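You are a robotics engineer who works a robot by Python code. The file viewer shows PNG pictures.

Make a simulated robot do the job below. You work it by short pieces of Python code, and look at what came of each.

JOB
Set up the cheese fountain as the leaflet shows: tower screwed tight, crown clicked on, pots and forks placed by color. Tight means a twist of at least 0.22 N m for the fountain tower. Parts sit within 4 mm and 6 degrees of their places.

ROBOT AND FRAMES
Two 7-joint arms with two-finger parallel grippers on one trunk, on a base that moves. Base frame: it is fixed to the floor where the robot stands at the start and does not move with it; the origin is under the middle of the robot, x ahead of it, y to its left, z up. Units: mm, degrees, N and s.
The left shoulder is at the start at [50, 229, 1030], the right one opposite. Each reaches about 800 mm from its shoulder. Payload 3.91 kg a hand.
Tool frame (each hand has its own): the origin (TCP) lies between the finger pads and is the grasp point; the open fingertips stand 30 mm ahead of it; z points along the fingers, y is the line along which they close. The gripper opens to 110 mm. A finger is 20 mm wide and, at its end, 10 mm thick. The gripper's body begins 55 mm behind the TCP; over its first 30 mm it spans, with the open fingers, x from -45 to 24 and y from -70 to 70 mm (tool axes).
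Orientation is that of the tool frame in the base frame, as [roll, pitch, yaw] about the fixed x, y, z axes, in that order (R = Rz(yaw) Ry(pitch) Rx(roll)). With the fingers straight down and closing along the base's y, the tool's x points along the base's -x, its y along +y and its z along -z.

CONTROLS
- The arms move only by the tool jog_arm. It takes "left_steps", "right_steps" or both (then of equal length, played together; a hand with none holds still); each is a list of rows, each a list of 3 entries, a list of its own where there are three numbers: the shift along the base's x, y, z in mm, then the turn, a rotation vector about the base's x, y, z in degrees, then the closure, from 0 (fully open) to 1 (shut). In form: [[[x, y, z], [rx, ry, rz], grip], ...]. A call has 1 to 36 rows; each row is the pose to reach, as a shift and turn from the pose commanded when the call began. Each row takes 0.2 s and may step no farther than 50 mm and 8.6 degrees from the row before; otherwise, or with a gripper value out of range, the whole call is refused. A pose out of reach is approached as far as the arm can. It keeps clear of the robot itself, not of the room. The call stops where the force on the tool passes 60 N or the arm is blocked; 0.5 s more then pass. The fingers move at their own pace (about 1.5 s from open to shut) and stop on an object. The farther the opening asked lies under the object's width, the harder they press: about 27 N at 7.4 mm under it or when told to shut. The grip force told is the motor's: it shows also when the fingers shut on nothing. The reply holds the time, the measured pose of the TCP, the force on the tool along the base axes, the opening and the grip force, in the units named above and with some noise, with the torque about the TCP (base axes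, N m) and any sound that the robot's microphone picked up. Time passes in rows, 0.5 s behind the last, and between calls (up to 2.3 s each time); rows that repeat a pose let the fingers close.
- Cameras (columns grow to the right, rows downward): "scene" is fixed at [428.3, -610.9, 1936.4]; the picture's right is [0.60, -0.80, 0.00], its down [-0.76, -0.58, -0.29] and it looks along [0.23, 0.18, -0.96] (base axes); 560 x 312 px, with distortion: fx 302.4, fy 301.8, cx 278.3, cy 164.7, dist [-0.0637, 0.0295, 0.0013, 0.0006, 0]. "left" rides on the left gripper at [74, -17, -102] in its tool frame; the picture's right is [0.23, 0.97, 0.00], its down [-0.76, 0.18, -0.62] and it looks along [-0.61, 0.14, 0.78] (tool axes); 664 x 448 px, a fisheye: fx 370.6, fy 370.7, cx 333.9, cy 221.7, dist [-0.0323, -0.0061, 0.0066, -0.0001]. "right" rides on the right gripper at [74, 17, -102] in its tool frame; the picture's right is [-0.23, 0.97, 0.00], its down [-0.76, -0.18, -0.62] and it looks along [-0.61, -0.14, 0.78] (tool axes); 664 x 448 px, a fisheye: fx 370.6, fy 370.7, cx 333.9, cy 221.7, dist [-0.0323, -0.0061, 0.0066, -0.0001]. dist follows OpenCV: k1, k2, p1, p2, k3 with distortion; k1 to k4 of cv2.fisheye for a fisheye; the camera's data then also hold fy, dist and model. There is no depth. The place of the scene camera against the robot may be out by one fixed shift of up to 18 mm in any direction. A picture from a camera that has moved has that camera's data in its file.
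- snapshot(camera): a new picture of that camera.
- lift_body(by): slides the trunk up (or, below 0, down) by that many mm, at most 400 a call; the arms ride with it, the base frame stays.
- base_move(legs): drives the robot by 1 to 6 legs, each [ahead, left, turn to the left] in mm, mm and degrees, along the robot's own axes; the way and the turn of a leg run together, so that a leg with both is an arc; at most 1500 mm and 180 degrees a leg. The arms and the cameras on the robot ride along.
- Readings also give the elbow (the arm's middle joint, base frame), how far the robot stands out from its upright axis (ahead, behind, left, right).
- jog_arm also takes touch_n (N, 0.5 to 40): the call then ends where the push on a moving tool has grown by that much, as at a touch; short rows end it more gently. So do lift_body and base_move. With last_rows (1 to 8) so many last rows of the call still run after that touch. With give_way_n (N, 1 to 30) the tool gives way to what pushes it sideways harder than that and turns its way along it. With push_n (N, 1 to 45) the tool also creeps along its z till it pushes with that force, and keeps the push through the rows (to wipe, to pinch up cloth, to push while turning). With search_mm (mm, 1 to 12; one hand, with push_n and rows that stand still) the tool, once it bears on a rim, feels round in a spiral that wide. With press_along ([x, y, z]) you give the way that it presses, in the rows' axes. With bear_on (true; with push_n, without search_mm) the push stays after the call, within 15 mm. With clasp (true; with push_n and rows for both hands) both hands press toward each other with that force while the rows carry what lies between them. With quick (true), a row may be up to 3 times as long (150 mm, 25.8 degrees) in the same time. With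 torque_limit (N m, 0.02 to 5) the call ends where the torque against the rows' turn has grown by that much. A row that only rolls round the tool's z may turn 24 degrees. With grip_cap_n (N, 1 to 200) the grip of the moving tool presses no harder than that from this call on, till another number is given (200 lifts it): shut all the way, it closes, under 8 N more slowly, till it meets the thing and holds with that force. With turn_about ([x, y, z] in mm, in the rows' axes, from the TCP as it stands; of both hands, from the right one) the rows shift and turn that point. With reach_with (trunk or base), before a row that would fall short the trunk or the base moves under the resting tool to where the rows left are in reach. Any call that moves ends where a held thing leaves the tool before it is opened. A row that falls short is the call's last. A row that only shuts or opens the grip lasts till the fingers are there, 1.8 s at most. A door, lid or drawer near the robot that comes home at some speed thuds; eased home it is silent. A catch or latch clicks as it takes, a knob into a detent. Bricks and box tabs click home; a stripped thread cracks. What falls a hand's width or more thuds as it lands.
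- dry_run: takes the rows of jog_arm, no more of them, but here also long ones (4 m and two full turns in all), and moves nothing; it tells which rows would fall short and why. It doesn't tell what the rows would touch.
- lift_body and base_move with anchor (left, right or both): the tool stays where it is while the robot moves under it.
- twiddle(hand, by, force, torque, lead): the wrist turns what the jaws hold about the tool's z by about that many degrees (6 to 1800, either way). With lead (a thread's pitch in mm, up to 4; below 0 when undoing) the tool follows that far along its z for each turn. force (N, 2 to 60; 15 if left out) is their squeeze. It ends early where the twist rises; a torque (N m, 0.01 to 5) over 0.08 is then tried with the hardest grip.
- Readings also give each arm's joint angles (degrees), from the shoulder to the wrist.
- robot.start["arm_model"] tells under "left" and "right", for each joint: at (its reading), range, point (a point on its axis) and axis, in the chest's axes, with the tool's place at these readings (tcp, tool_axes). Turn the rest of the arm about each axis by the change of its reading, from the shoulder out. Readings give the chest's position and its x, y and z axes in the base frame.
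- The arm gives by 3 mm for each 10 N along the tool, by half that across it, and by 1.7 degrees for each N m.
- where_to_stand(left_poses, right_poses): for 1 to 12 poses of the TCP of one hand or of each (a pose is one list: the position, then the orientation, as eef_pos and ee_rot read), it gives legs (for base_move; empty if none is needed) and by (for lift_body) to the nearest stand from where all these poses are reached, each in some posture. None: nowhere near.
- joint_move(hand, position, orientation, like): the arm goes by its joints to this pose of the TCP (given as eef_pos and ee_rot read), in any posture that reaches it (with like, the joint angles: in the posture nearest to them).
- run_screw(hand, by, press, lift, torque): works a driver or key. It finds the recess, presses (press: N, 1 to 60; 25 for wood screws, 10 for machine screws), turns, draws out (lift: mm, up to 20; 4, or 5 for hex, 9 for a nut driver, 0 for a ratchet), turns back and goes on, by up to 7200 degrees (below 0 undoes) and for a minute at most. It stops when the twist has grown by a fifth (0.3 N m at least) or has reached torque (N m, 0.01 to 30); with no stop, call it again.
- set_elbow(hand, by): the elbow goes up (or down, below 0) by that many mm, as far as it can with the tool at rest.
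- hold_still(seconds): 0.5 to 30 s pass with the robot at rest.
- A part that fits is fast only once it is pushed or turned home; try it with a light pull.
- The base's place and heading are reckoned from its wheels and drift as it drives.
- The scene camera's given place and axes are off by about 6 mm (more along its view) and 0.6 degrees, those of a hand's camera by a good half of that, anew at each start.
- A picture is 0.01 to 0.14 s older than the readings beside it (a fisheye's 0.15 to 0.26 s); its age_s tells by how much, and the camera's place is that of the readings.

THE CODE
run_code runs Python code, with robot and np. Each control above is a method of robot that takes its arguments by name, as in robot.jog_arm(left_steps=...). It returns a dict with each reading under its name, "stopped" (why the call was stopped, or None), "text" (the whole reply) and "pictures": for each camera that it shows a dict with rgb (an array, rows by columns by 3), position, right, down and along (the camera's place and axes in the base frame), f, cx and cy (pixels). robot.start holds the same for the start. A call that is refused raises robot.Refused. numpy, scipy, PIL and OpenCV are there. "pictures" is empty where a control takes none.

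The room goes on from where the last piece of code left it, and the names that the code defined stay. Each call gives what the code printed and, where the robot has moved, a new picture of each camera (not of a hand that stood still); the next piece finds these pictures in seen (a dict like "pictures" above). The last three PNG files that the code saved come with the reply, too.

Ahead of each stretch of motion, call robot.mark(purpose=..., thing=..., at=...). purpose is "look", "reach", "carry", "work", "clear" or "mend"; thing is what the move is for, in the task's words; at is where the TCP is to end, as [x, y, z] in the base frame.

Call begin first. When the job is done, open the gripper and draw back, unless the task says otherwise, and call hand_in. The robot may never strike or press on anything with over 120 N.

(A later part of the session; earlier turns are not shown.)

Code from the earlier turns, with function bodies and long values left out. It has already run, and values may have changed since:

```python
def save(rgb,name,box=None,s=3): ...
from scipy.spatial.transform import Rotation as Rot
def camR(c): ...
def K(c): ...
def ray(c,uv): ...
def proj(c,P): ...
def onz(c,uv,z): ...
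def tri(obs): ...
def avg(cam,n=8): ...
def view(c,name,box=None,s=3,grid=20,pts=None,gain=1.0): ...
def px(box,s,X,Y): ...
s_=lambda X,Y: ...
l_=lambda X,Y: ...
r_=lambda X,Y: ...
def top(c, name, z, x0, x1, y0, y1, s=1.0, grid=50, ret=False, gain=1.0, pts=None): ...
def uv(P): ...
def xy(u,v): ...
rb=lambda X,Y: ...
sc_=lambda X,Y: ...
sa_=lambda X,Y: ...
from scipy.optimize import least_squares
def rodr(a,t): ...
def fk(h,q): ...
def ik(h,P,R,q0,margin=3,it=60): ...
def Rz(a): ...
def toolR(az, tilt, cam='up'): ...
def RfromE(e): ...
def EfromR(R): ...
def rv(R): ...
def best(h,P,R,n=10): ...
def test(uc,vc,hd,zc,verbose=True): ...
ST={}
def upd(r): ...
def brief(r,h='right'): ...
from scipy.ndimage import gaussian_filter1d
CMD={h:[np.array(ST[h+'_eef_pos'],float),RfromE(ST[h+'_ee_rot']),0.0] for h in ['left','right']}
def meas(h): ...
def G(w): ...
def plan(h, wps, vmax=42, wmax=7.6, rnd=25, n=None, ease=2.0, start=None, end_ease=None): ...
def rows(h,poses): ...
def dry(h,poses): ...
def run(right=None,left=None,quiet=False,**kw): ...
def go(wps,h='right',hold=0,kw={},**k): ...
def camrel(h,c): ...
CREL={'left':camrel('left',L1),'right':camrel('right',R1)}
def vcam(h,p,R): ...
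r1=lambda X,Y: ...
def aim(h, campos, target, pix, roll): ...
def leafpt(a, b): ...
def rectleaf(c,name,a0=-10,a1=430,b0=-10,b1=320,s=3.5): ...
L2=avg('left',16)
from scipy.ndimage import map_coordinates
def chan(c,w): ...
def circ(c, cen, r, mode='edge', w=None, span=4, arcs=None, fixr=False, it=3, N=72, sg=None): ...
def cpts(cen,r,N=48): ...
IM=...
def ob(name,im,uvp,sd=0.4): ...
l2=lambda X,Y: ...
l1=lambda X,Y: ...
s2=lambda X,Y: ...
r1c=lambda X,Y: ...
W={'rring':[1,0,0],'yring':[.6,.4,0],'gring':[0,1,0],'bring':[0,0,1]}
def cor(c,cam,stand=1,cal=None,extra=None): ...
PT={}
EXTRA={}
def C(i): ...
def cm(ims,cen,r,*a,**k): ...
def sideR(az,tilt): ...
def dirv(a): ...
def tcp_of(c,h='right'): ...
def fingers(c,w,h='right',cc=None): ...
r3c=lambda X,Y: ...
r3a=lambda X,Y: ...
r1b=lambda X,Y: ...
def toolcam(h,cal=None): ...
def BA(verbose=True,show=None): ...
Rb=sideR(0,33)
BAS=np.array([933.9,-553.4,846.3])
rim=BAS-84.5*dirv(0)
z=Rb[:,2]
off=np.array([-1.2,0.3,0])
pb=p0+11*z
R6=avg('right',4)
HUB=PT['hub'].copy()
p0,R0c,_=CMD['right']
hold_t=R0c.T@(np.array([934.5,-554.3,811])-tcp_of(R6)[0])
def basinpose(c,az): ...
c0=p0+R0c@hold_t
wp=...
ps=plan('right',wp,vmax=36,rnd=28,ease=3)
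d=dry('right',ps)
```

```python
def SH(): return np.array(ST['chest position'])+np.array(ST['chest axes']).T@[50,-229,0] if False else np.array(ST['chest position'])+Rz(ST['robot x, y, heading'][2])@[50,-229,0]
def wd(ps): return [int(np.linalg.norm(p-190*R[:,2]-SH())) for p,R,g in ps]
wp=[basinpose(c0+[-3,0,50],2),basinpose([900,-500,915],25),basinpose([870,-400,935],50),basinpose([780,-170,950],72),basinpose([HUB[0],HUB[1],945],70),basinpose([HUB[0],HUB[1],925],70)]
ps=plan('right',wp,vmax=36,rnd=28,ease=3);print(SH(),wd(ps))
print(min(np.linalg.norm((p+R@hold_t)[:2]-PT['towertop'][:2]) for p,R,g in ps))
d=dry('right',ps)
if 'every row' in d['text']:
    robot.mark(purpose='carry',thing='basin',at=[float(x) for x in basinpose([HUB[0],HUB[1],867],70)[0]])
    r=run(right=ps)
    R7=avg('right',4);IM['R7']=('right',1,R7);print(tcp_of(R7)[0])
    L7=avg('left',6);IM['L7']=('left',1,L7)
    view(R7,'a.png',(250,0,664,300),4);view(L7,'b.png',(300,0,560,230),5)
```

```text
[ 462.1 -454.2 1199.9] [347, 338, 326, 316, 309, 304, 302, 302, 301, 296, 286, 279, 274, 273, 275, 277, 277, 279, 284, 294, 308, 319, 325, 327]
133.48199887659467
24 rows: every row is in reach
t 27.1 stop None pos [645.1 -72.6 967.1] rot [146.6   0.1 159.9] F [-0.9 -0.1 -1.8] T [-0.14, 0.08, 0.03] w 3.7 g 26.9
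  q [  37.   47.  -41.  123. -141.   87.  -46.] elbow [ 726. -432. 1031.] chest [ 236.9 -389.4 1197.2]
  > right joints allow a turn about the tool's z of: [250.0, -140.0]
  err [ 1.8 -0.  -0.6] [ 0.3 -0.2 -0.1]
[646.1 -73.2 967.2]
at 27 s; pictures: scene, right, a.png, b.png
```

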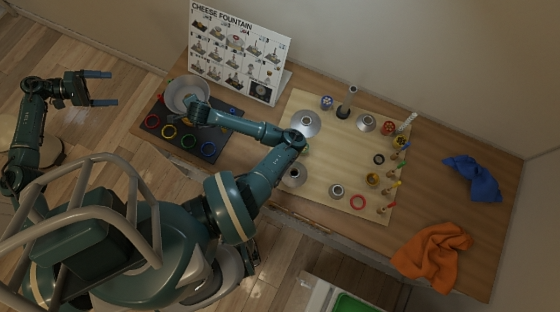

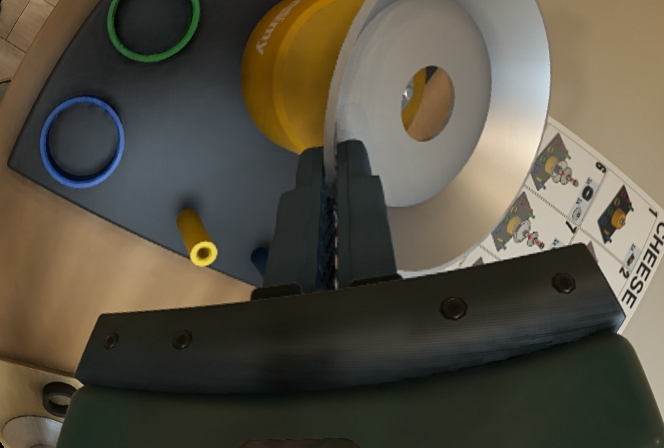

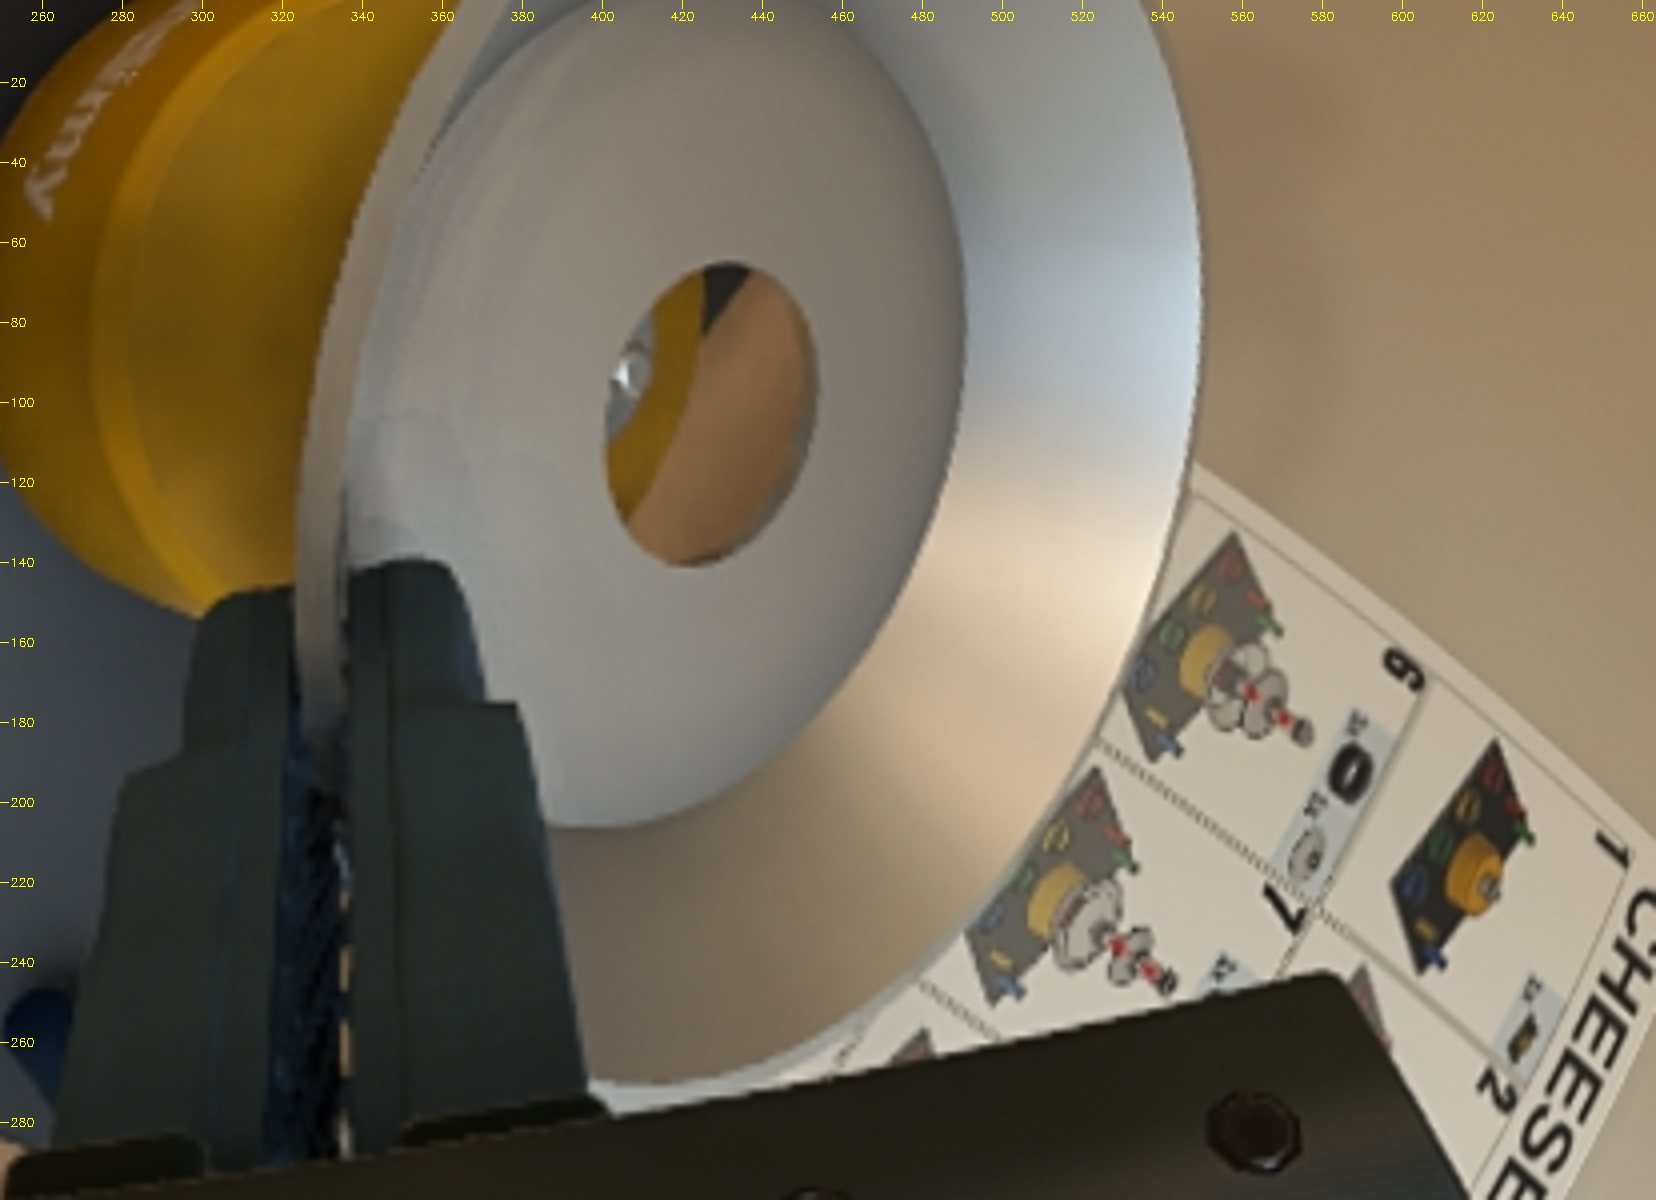

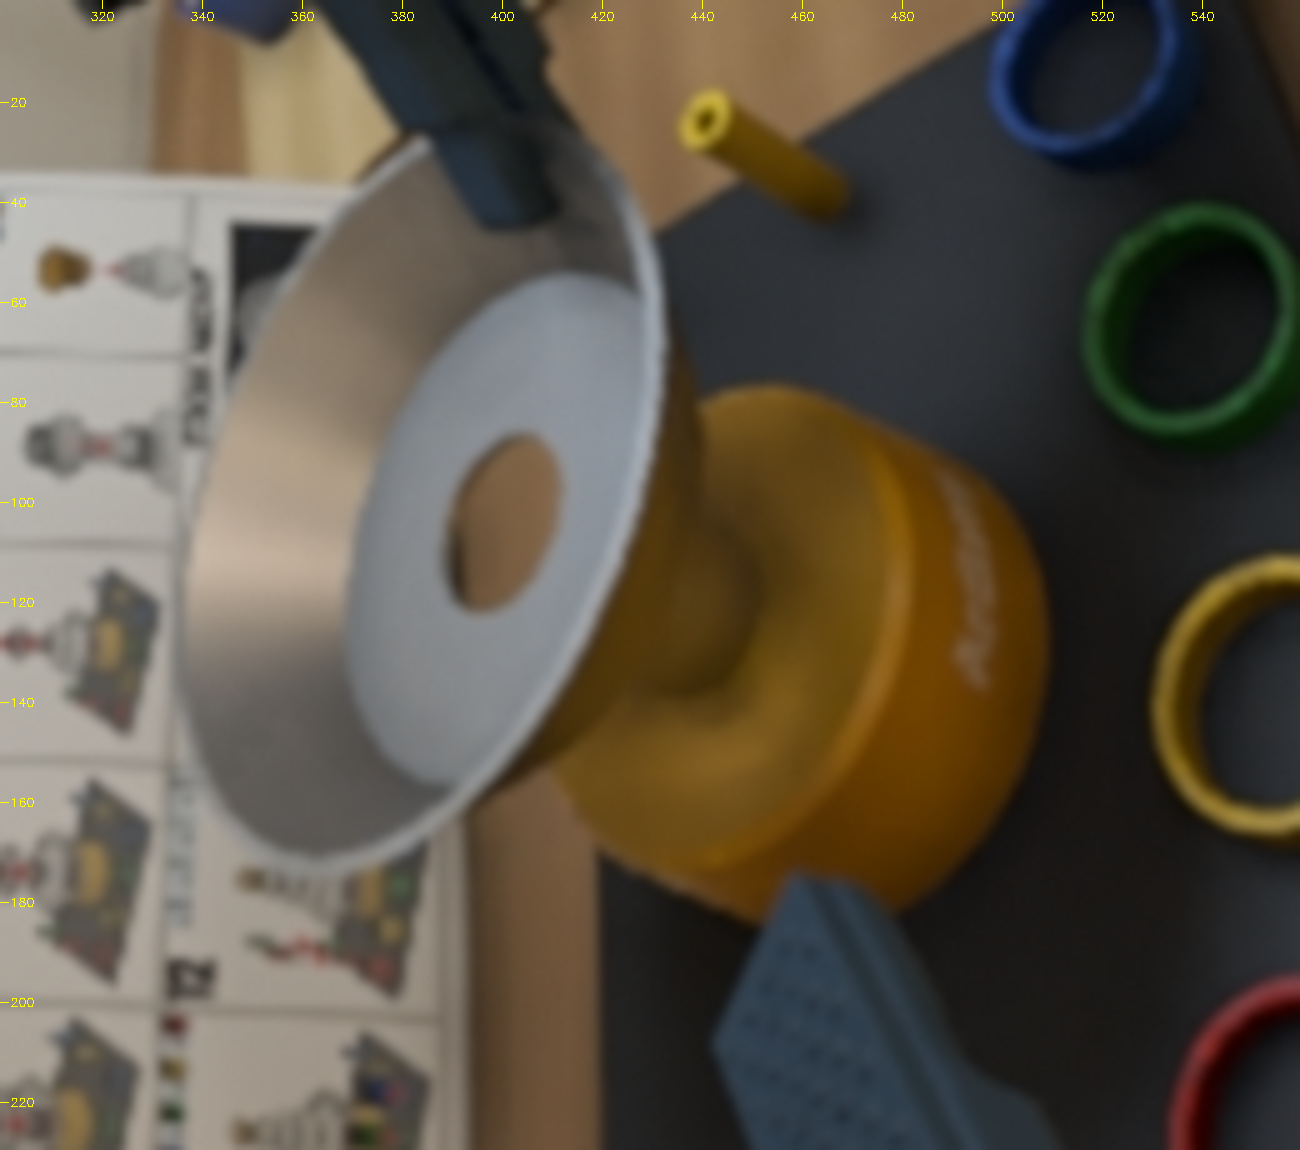

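```python
def autorings(im,names):
    for n in names:
        f=circ(C(im),PT[n],27.3,'ridge',W[n],span=4);print(im,n,f['cen']-PT[n],round(f['r'],2),round(f['res'],2),f['n']);ob(n,im,f['uv'],0.3)
autorings('L7',['rring','yring','gring'])
for n in ['bring','gring']:
    print(circ(C('R7'),PT[n],27.3,'ridge',W[n],span=4)['cen']-PT[n])
    f=circ(C('R7'),PT[n],25.3,'out',W[n],span=2.5);print(f['cen']-PT[n],f['r'],f['res'])
autorings('R7',['bring'])
l7=lambda X,Y:px((300,0),5,X,Y);r7=lambda X,Y:px((250,0),4,X,Y)
ob('yh','L7',l7(707,119));ob('pin','R7',r7(630,372),0.8)
f=circ(C('R7'),PT['yh'],4,'out',[.6,.4,0],span=2.5);print(f['cen'],f['r'],f['uv']);ob('yh','R7',f['uv'])
c=C('R7');view(c,'a.png',(0,0,300,300),4,pts=np.r_[proj(c,cpts(PT['bring'],27.3)),proj(c,cpts(PT['gring'],27.3)),f['pts']])
BA(show=['hub','pin','bring','yh'])
def axisR(t): return Rot.from_rotvec(np.radians([t[0],t[1],0])).as_matrix()
def revfit(specs,cen,tilt=(0,0),span=3,it=4,tp=None,free=None,dbg=False,zfix=None):
    # specs: list of (cam, h, r, mode, w, arcs); returns centre, tilt (rotvec x,y deg)
    x=np.r_[cen,tilt].astype(float);free=free or {}
    fk_=list(free.keys());x=np.r_[x,np.zeros(len(fk_))]
    def pars(x,i):
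        h,r=specs[i][1],specs[i][2]
        for j,k in enumerate(fk_):
            for (ii,what) in free[k]:
                if ii==i:
                    if what=='h':h+=x[5+j]
                    else:r+=x[5+j]
        return h,r
    for k in range(it):
        data=[];sp=span*(1 if k<2 else 0.6)
        for i,(c,_,_,mode,w,arcs) in enumerate(specs):
            h,r=pars(x,i);A=chan(c,w);Q=axisR(x[3:5])
            th=np.radians(np.concatenate([np.arange(a,b,4.) for a,b in (arcs or [(0,360)])]))
            d=np.c_[np.cos(th),np.sin(th),0*th]@Q.T;P=x[:3]+h*Q[:,2]+r*d
            m=proj(c,P);t=proj(c,P+0.1*np.cross(Q[:,2],d))-m;t/=np.linalg.norm(t,axis=1)[:,None];n=np.c_[t[:,1],-t[:,0]]
            n*=np.sign(((proj(c,P+0.1*d)-m)*n).sum(1))[:,None]
            ppm=c['f']/np.linalg.norm(x[:3]-c['position']);S_=max(sp*ppm,2)
            s=np.arange(-S_-3,S_+3.01,0.1);mm=m[:,None,:]+n[:,None,:]*s[None,:,None]
            I=np.stack([map_coordinates(A[...,j],[mm[...,1].ravel(),mm[...,0].ravel()],order=3,mode='nearest').reshape(len(th),-1) for j in range(A.shape[2])],-1)
            if mode in('ridge','dark'): S=gaussian_filter1d(I.mean(-1),7,axis=1)*(1 if mode=='ridge' else -1)
            else:
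                D=gaussian_filter1d(I,6,axis=1,order=1);S=np.linalg.norm(D,axis=-1) if mode=='edge' else D.mean(-1)*(-1 if mode=='in' else 1)
            S=S[:,30:-30];j=S.argmax(1);e=m+n*s[30:-30][j][:,None]
            ok=(j>0)&(j<S.shape[1]-1)&(e[:,0]>2)&(e[:,1]>2)&(e[:,0]<A.shape[1]-3)&(e[:,1]<A.shape[0]-3)
            data.append((th[ok],e[ok],n[ok]))
        def f(x,parts=False):
            Q=axisR(x[3:5]);res=[]
            for i,(th,e,n) in enumerate(data):
                h,r=pars(x,i);P=x[:3]+h*Q[:,2]+r*(np.c_[np.cos(th),np.sin(th),0*th]@Q.T)
                res.append(((proj(specs[i][0],P)-e)*n).sum(1) if len(th) else np.zeros(0))
            if parts: return res
            if tp: res.append((x[3:5]-np.array(tilt))/tp*0.4)
            if zfix: res.append(np.array([(x[2]-cen[2])/zfix*0.4]))
            return np.concatenate(res)
        x=least_squares(f,x,loss='cauchy',f_scale=0.5).x
    print('fit',x[:3],'tilt',x[3:5],dict(zip(fk_,x[5:].round(2))),'res',[(len(a),round(float(np.median(np.abs(a))),2)) for a in f(x,True) if len(a)])
    return x,[d[1] for d in data]
c0=tri([(C('R7'),r7(712,415)),(C('L7'),l7(503,523))]);print(c0)
sp=[(C('R7'),0,60.8,'edge',None,None),(C('R7'),0,21,'edge',None,None),(C('R7'),32.5,86.6,'edge',None,None),(C('L7'),0,60.8,'edge',None,None),(C('L7'),0,21,'edge',None,None),(C('L7'),32.5,84.5,'ridge',None,None)]
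x,e=revfit(sp,c0[0],span=5,it=5,free={'h':[(2,'h'),(5,'h')],'r':[(1,'r'),(4,'r')]})
view(C('R7'),'b.png',(250,0,664,300),3,pts=np.concatenate(e[:3]));view(C('L7'),'c.png',(300,0,560,230),4,pts=np.concatenate(e[3:]))
```

```text
L7 rring [-4.   0.3  0. ] 27.22 0.09 72
L7 yring [-4.4  0.6  0. ] 27.09 0.09 72
L7 gring [-5.1  1.2  0. ] 27.07 0.09 72
[-0.3 -0.4  0. ]
[-0.2  0.4  0. ] 25.465000725928867 0.1742496841336454
[-0.  -0.3  0. ]
[-0.  -0.4  0. ] 24.971049394115347 0.11029908068141125
R7 bring [-0.3 -0.4  0. ] 27.41 0.09 72
[ 681.7 -141.3  865.3] 4.215750193203257 [202.9 252.6]
S0 rms 0.17 []; L0 rms 0.27 []; R0 rms 0.20 []; R1 rms 0.24 []; L1 rms 0.22 []; L2 rms 0.23 []; R2 rms 0.23 []; R3 rms 0.05 []; L7 rms 0.13 []; R7 rms 0.22 []; 
fing [ 0.9  0.2  0.1 -0.2 -0.7  0.1 -1.3 -1.3  0.2  1.2  0.4  0.8  0.3 -1.4]
scene [-3.02, 4.77, -4.28, -0.16, 0.0, 0.32] +- [5.28, 6.56, 2.84, 0.32, 0.25, 0.09]
left [0.98, 1.21, -8.73, -0.01, -0.17, -0.16] +- [0.99, 1.22, 0.97, 0.12, 0.11, 0.1]
right [0.28, -1.17, -1.95, 0.56, 0.21, 0.28] +- [0.28, 0.79, 0.81, 0.11, 0.08, 0.07]
stand0 [7.36, -7.28, 0.22] +- [1.04, 1.56, 0.12]
fing [3.24, 31.54, 9.66] +- [0.25, 1.07, 0.16]
bring [ 581.9 -144.7  828.4] [0.7 0.6 1.3]
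hub [674.8   9.3 893.2] [0.9 0.7 1.3]
pin [674.8   9.3 909.6] [0.9 0.7 1.2]
yh [ 682.1 -141.1  864.7] [0.9 0.6 1.3]
(array([676. ,   6.6, 928. ]), [array([0.1, 0. ]), array([0.1, 0. ])])
fit [676.4   6.8 928.8] tilt [-0.8  2.5] {'h': np.float64(-1.47), 'r': np.float64(0.15)} res [(75, 1.06), (90, 0.26), (63, 1.44), (70, 0.52), (90, 0.18), (65, 0.72)]
at 27 s; pictures: a.png, b.png, c.png
```

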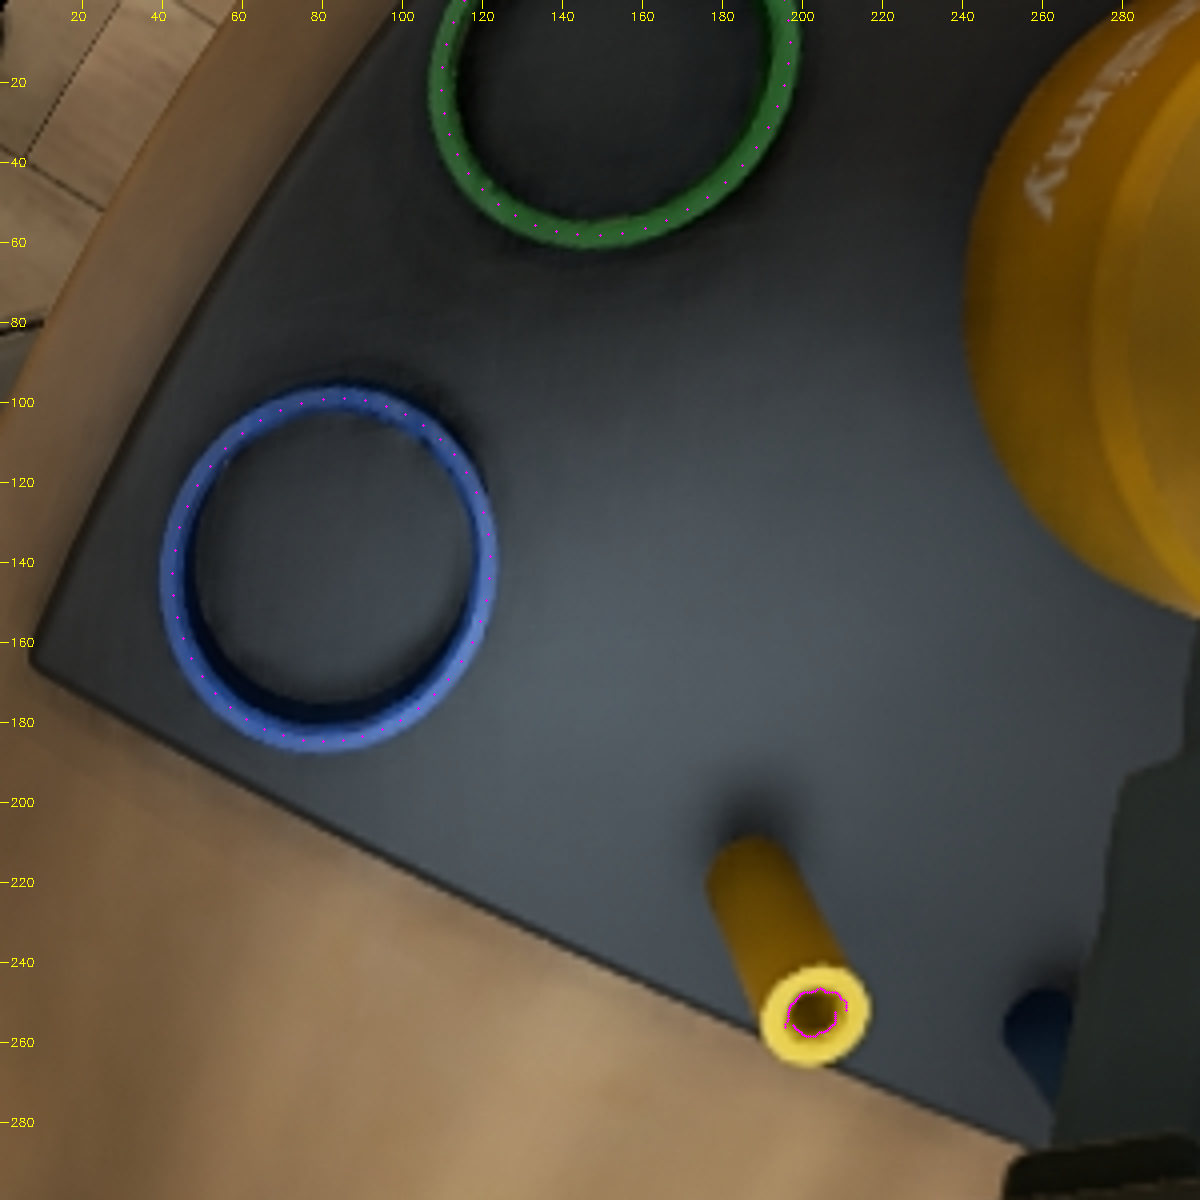

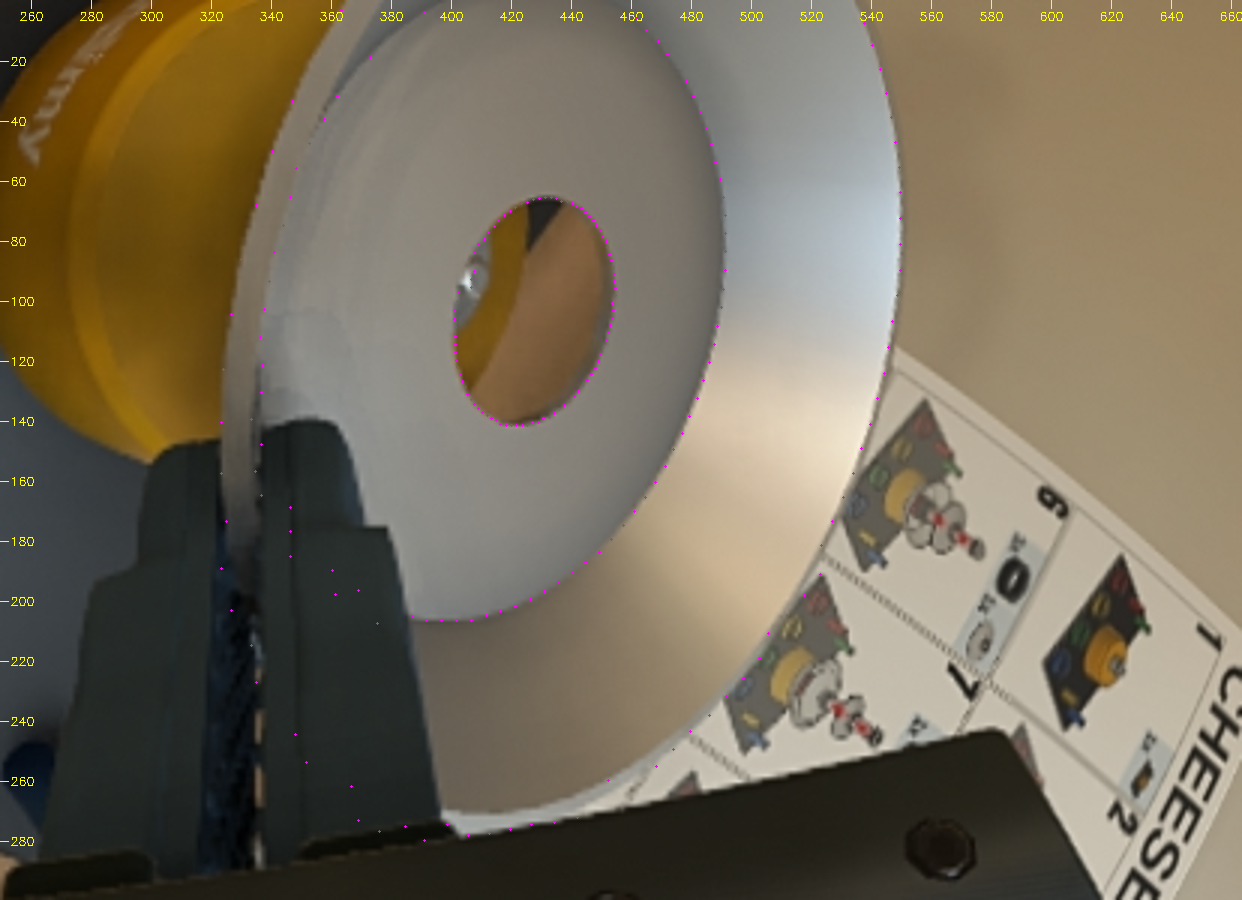

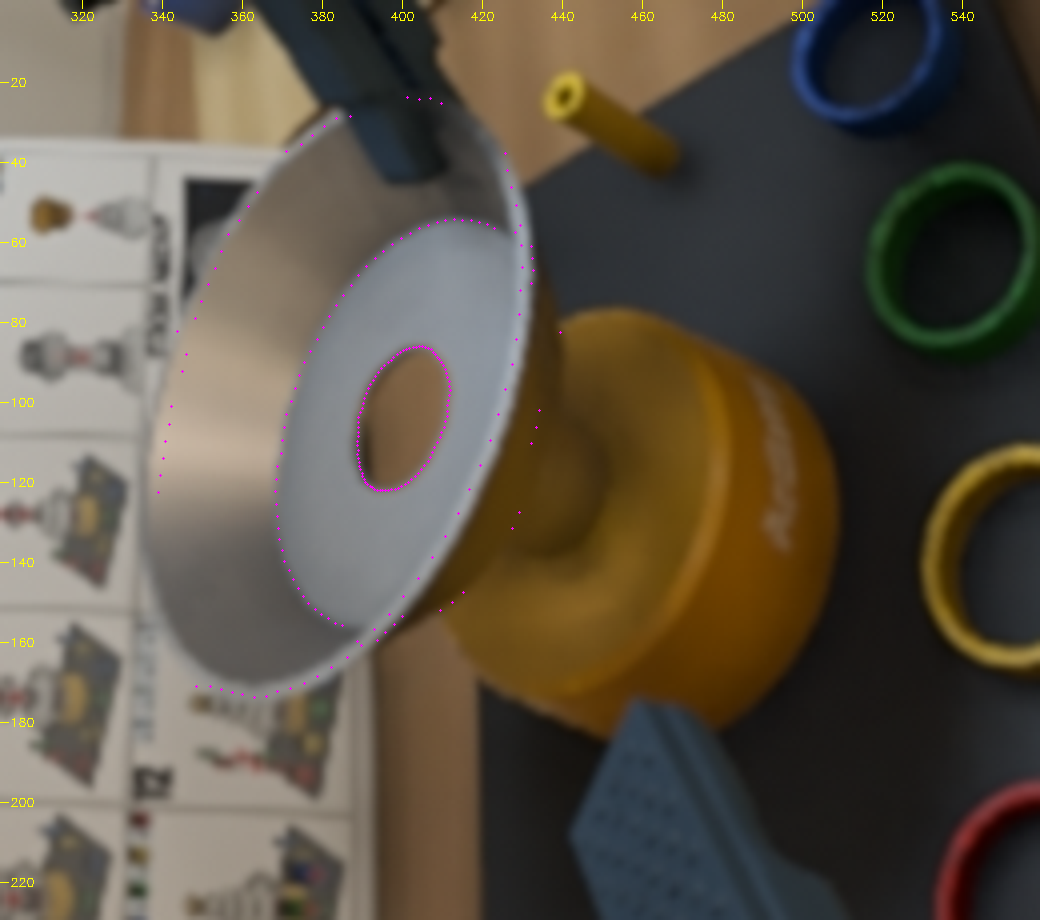

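```python
print(L2['position'],L7['position'],rv(camR(L7).T@camR(L2)),EXTRA['L2'],EXTRA['L7'])
HUB=PT['hub'].copy()
def relmove(cen,tilt,newcen):
    # pose that takes a held thing from (cen,tilt) to (newcen, upright)
    p0,R0c,_=CMD['right'];Q=axisR(tilt).T
    return np.array(newcen,float)+Q@(p0-np.array(cen,float)),Q@R0c
w1=relmove(x[:3],x[3:5],[HUB[0],HUB[1],912]);w2=relmove(x[:3],x[3:5],[HUB[0],HUB[1],863])
ps=plan('right',[w1,w2],vmax=5,rnd=2)
robot.mark(purpose='carry',thing='basin',at=[float(a) for a in w2[0]+[0,0,6]])
d=dry('right',ps)
if 'every row' in d['text']:
    r=run(right=ps,touch_n=3)
    R8=avg('right',4);IM['R8']=('right',1,R8);print(tcp_of(R8)[0],w2[0])
    L8=avg('left',6);IM['L8']=('left',1,L8)
    view(L8,'b.png',(340,20,560,230),5)
```

```text
[ 384.6  158.9 1158.5] [ 383.9  158.5 1158.2] [ 0.1  0.1 -0.1] [ 0.8  0.3 -0.4  0.  -0.1 -0.1] [-1.1 -0.1  0.8  0.   0.1  0. ]
16 rows: every row is in reach
t 30.6 stop stopped in row 15 (right hand): the force on the tool changed by as much as was asked; the commanded pose now lies on the row's line, as far along as the tool got pos [641.4 -69.7 909.8] rot [145.4   2.  159.9] F [ 0.2 -1.  -0.8] T [-0.08, 0.08, -0.01] w 3.7 g 26.8
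  q [  31.   46.  -46.  120. -150.   79.  -45.] elbow [ 713. -441. 1013.] chest [ 236.7 -389.5 1197.2]
  > right joints allow a turn about the tool's z of: [240.0, -180.0]
  > stopped in row 15 (right hand): the force on the tool changed by as much as was asked; the commanded pose now lies on the row's line, as far along as the tool got
  err [ 1.3  1.  10.6] [ 0.   0.1 -0.1]
[642.3 -68.6 908.2] [640.1 -70.7 899.2]
at 31 s; pictures: scene, right, b.png
```

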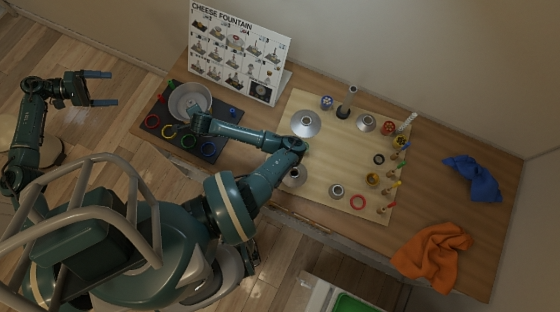

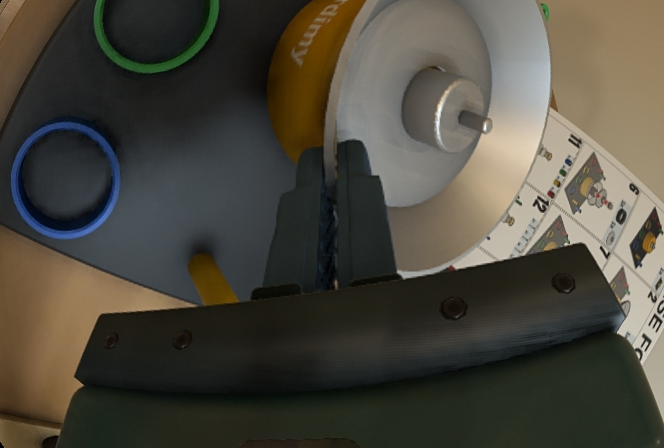

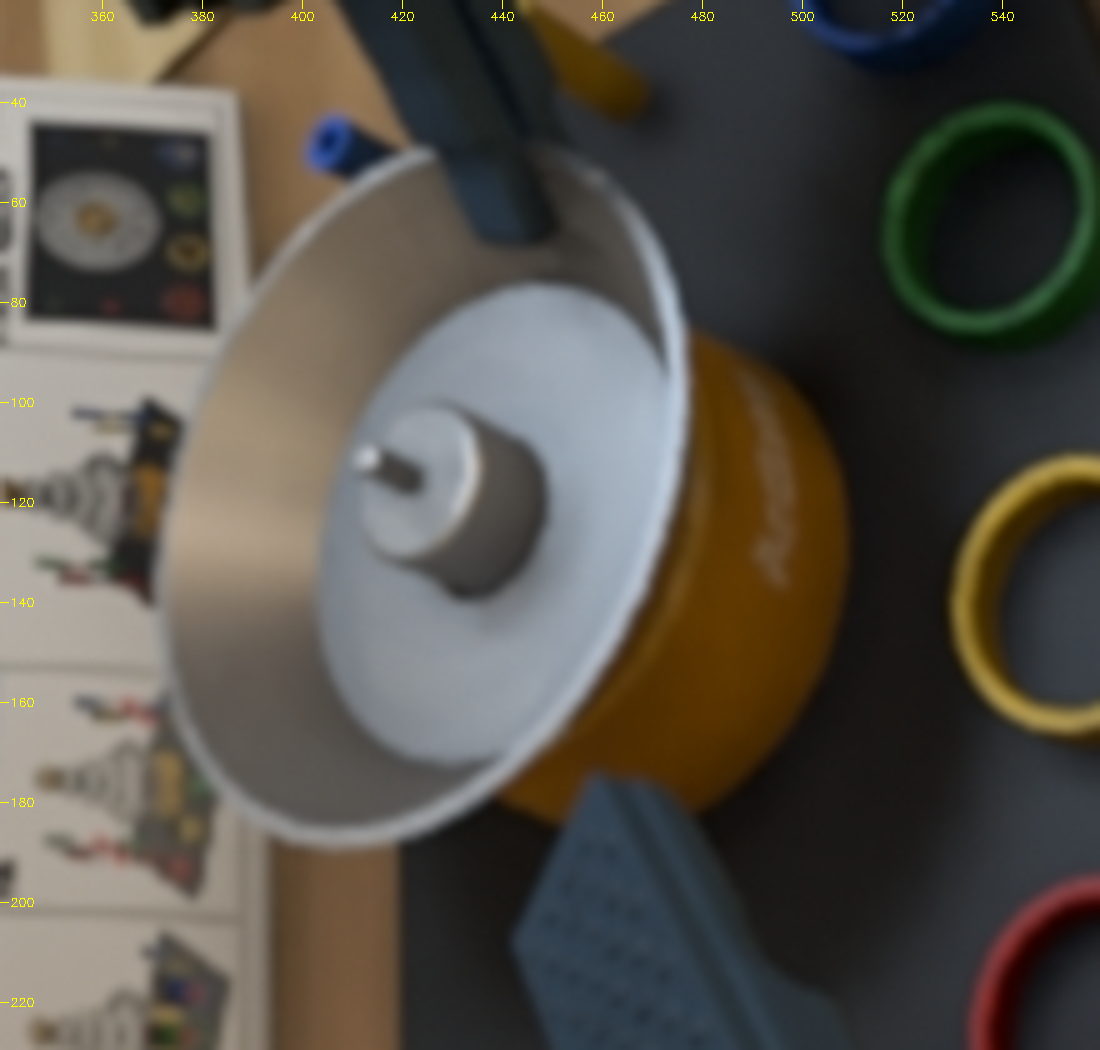

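```python
autorings('L8',['rring','yring','gring']);autorings('R8',['bring'])
view(R8,'a.png',(380,40,520,180),9)
r8=lambda X,Y:px((380,40),9,X,Y)
def Lreg(name,pts=('rring','yring','gring')):
    # register a left picture on the rings
    c0=cor(IM[name][2],'left');o=[]
    for n in pts: o.append((PT[n],circ(c0,PT[n],27.3,'ridge',W[n],span=5)['uv']))
    f=lambda e:np.r_[np.concatenate([(proj(cor(IM[name][2],'left',extra=e),P)-u)/0.2 for P,u in o]),e/[.8,.8,.8,.1,.1,.1]]
    EXTRA[name]=least_squares(f,np.zeros(6)).x;return C(name)
cL=Lreg('L8');cR=C('R8')
sp=[(cR,0,60.8,'edge',None,[(-60,160)]),(cR,31.5,86.6,'edge',None,[(0,160)]),(cL,0,60.8,'edge',None,None),(cL,31.5,84.5,'ridge',None,None)]
x,e=revfit(sp,[HUB[0],HUB[1],872],span=4,it=5)
view(cR,'b.png',(330,0,600,280),4,pts=np.r_[proj(cR,cpts(HUB,19)),proj(cR,cpts(PT['pin'],4)),proj(cR,cpts(x[:3],21)),np.concatenate(e[:2])])
print('seal');cm(['S0'],[765,-728,816],26,'ridge',[1,-1,0],span=6);cm(['S0'],[765,-728,816],30,'in',[1,-1,0],span=4);cm(['S0'],[765,-728,816],21,'out',[1,-1,0],span=4)
```

```text
L8 rring [-2.2 -0.2  0. ] 27.34 0.09 72
L8 yring [-2.4 -0.1  0. ] 27.23 0.09 72
L8 gring [-3.   0.2  0. ] 27.07 0.09 72
R8 bring [-1.2  0.8  0. ] 27.4 0.1 72
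fit [675.4  10.9 871.5] tilt [0.4 0.5] {} res [(47, 0.17), (27, 1.03), (79, 0.62), (73, 0.3)]
seal
   S0 [ 764.7 -728.2  816. ] r 24.78 res 0.01 n 72
   S0 [ 764.7 -728.2  816. ] r 30.28 res 0.07 n 72
   S0 [ 764.6 -728.2  816. ] r 19.31 res 0.07 n 72
at 31 s; pictures: a.png, b.png
```

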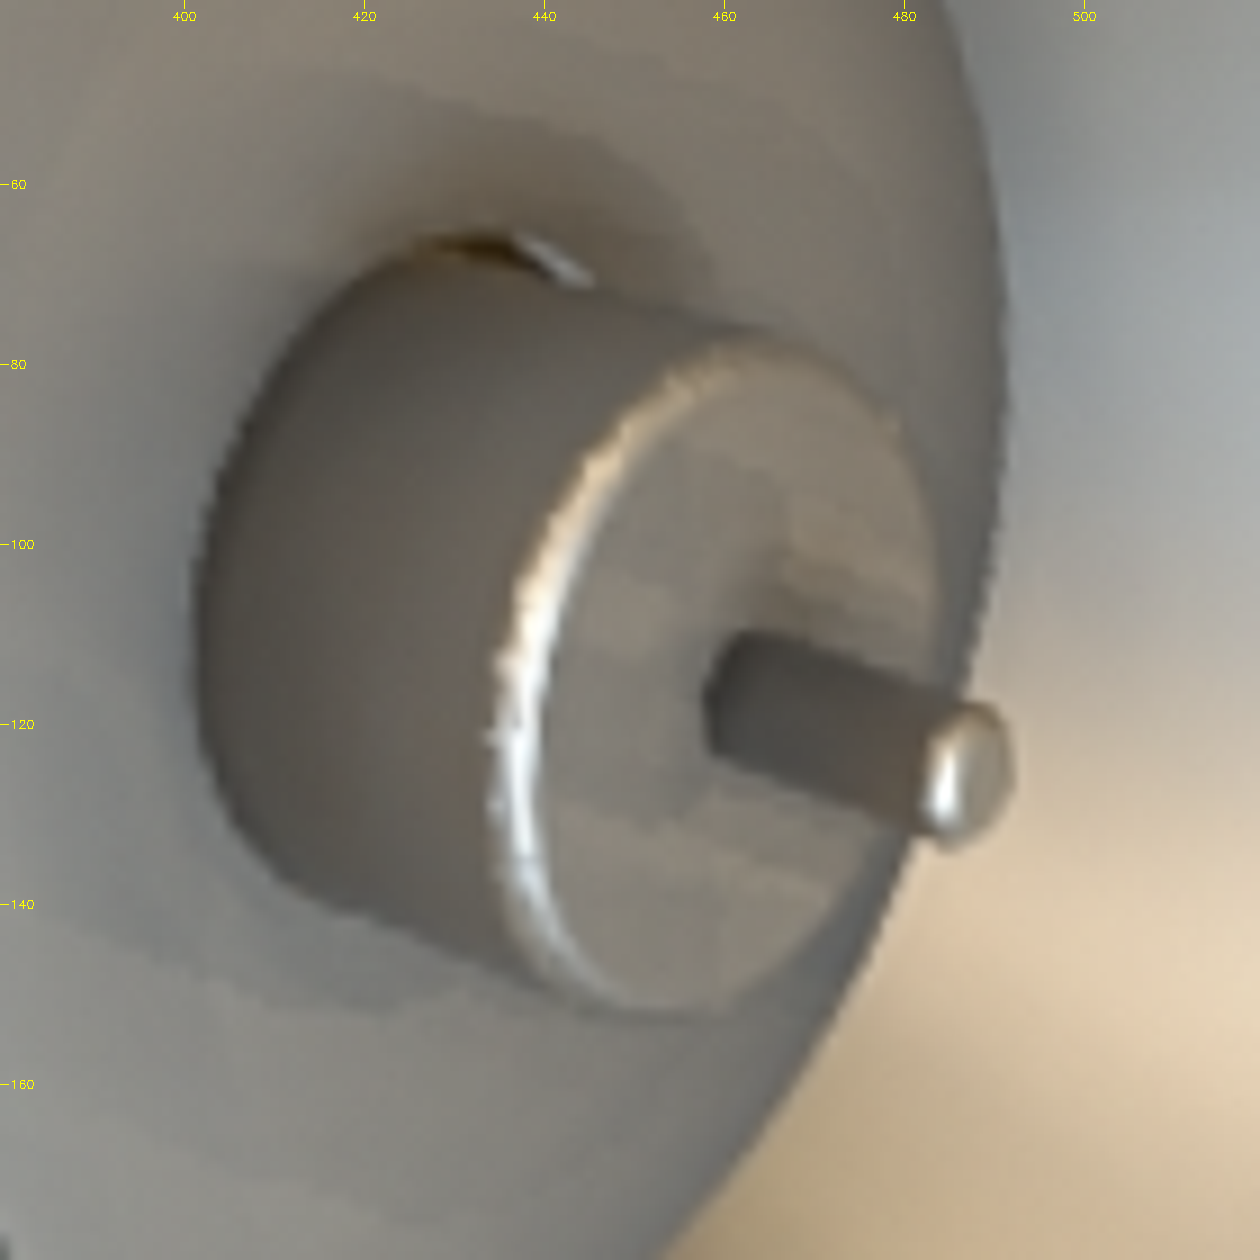

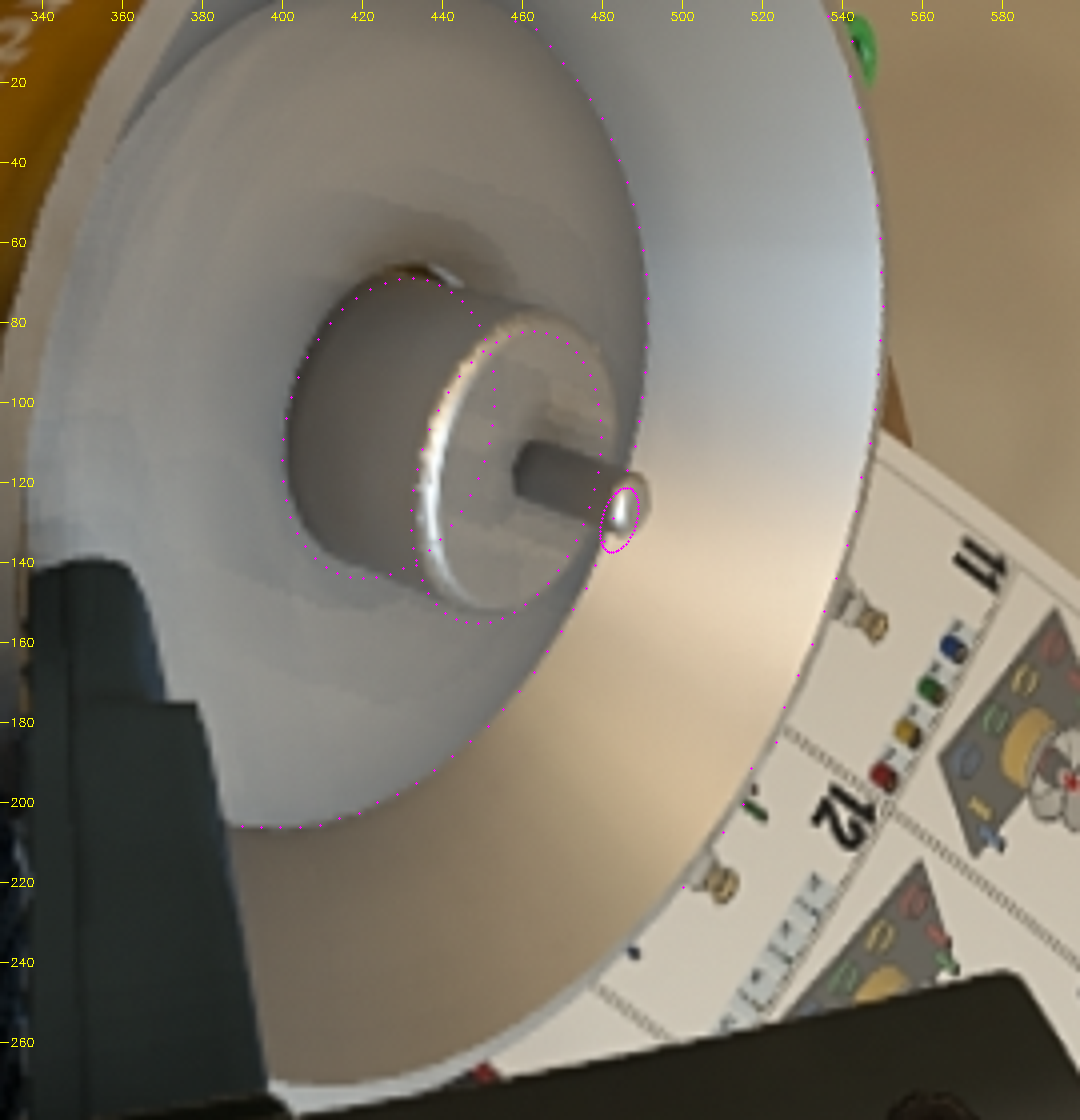

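```python
HUB=PT['hub'].copy()
p0,R0c,_=CMD['right'];z=R0c[:,2]
p1=p0+[0,0,-1]
ps0=[(p1,R0c,1.0),(p1,R0c,G(22))]
SEAL=np.array([764.7,-728.2,816.])
Rs=toolR(105,0)
ps=ps0+plan('right',[(p1-45*z,R0c,G(26)),([700,-170,1010],sideR(65,20),G(50)),([800,-420,1010],sideR(40,5),G(80)),([SEAL[0]-5,SEAL[1]+25,960],Rs,G(84)),([SEAL[0],SEAL[1],895],Rs,G(84))],start=ps0[-1],vmax=40,rnd=25,ease=3)
print(wd(ps))
d=dry('right',ps)
if 'every row' in d['text']:
    robot.mark(purpose='clear',thing='basin',at=[float(a) for a in p1-45*z])
    run(right=ps[:2],quiet=True)
    robot.mark(purpose='reach',thing='seal ring',at=[SEAL[0],SEAL[1],841])
    r=run(right=ps[2:])
    R9=avg('right',4);IM['R9']=('right',1,R9);print(tcp_of(R9)[0])
    view(R9,'a.png',(0,0,664,330),2.5)
```

```text
[343, 343, 337, 322, 305, 299, 302, 302, 296, 292, 293, 297, 306, 317, 321, 320, 323, 330, 341, 356, 375, 394, 410, 419, 423]
25 rows: every row is in reach
t 36.5 stop None pos [ 764.6 -728.2  896. ] rot [-179.9    0.1  105.2] F [ 0.9 -0.6 -1.2] T [0.0, 0.0, 0.02] w 83.1 g 0.1
  q [  55.  138. -118.  100.  -62.   38. -102.] elbow [ 572. -722. 1312.] chest [ 236.6 -389.5 1197.1]
  > right joints allow a turn about the tool's z of: [360.0, -70.0]
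  err [-0.1  0.   1. ] [-0.1  0.1  0.2]
[ 764.7 -727.8  894.6]
at 36 s; pictures: scene, right, a.png
```

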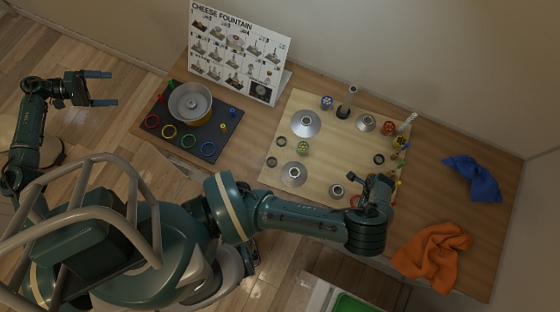

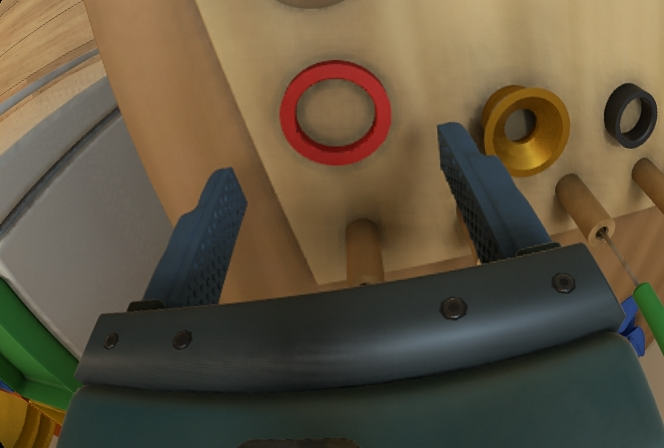

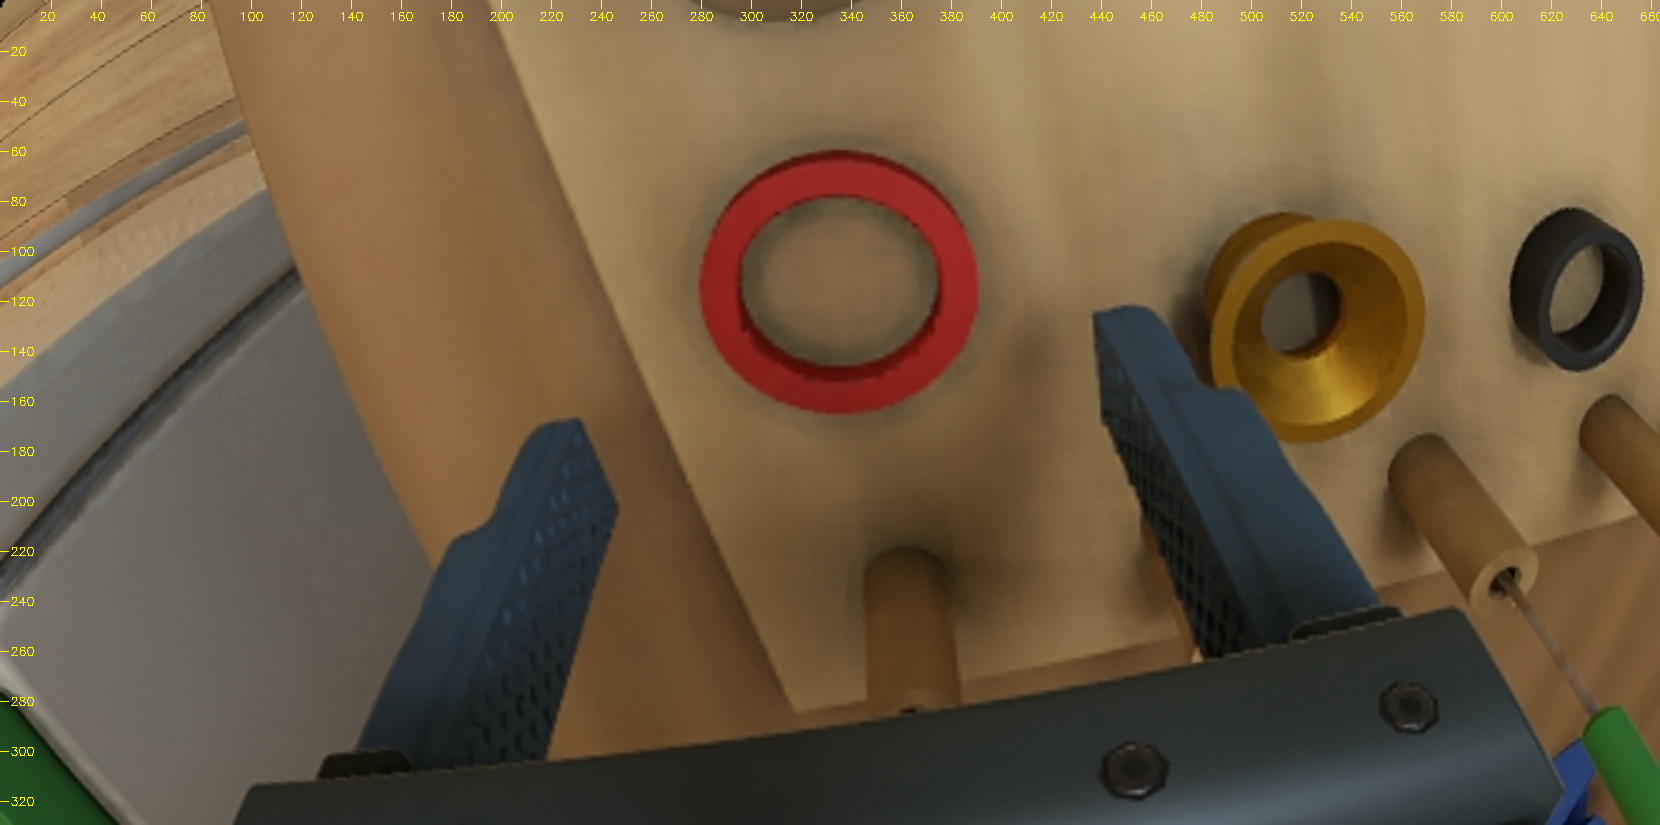

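```python
def setpose(c,p,R,h='right'):
    t=np.array([74,17 if h=='right' else -17,-102.]);c=dict(c);c['position']=p+R@t;c['right'],c['down'],c['along']=CREL[h][1]@R.T;return c
def meanR(Rs,w): return Rot.from_matrix(np.array(Rs)).mean(weights=w).as_matrix()
def shot(name,h='right',n=4,wc=0.34):
    c=avg(h,n);p1,R1_=tcp_of(c,h);p2,R2_=meas(h);p3,R3_=CMD[h][:2]
    w=[(1-wc)/2,(1-wc)/2,wc];p=w[0]*p1+w[1]*p2+w[2]*p3;R=meanR([R1_,R2_,R3_],w)
    print(name,'tcp',p,'cam-cmd',p1-p3,'eef-cmd',p2-p3,rv(R1_@R3_.T),rv(R2_@R3_.T))
    c=setpose(c,p,R,h);c['tcp']=(p,R);IM[name]=(h,1,c);EXTRA.pop(name,None);return C(name)
c=shot('R9')
r9=lambda X,Y:px((0,0),2.5,X,Y)
RED=[1,-1,0]
for zz in [814,817]:
    cm(['R9','S0'],[765,-728,zz],30,'in',RED,span=2,arcs=[(170,400)])
sp=[(c,0,30,'in',[1,0,0] if False else RED,[(180,390)]),(c,0,21,'out',RED,[(10,200)]),(c,-7,30,'in',RED,[(50,160)]),(c,-7,21,'out',RED,[(230,340)]),(C('S0'),-3,30.3,'in',RED,None)]
x,e=revfit(sp,[765,-728,816],span=3,tp=0.01,free={'ro':[(0,'r'),(2,'r'),(4,'r')],'ri':[(1,'r'),(3,'r')],'h':[(2,'h'),(3,'h')]})
view(c,'a.png',(260,40,664,200),4,pts=np.concatenate(e[:4]))
```

```text
R9 tcp [ 764.7 -728.1  895.2] cam-cmd [ 0.   0.4 -0.4] eef-cmd [-0.1  0.   1. ] [-0.2  0.1  0.2] [-0.1  0.1  0.2]
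   R9 [ 764.3 -727.6  814. ] r 30.00 res 0.05 n 46
   S0 [ 765. -728.  814.] r 30.04 res 0.00 n 46
   tri [ 764.6 -727.8  814.4]
   R9 [ 764.3 -726.4  817. ] r 29.51 res 0.05 n 46
   S0 [ 764.9 -728.   817. ] r 30.04 res 0.00 n 46
   tri [ 764.8 -727.7  815.2]
fit [ 764.3 -727.5  814.7] tilt [-0. -0.] {'ro': np.float64(-0.21), 'ri': np.float64(1.09), 'h': np.float64(-1.72)} res [(53, 0.14), (47, 0.34), (28, 0.15), (28, 0.06), (90, 0.4)]
at 36 s; pictures: a.png
```

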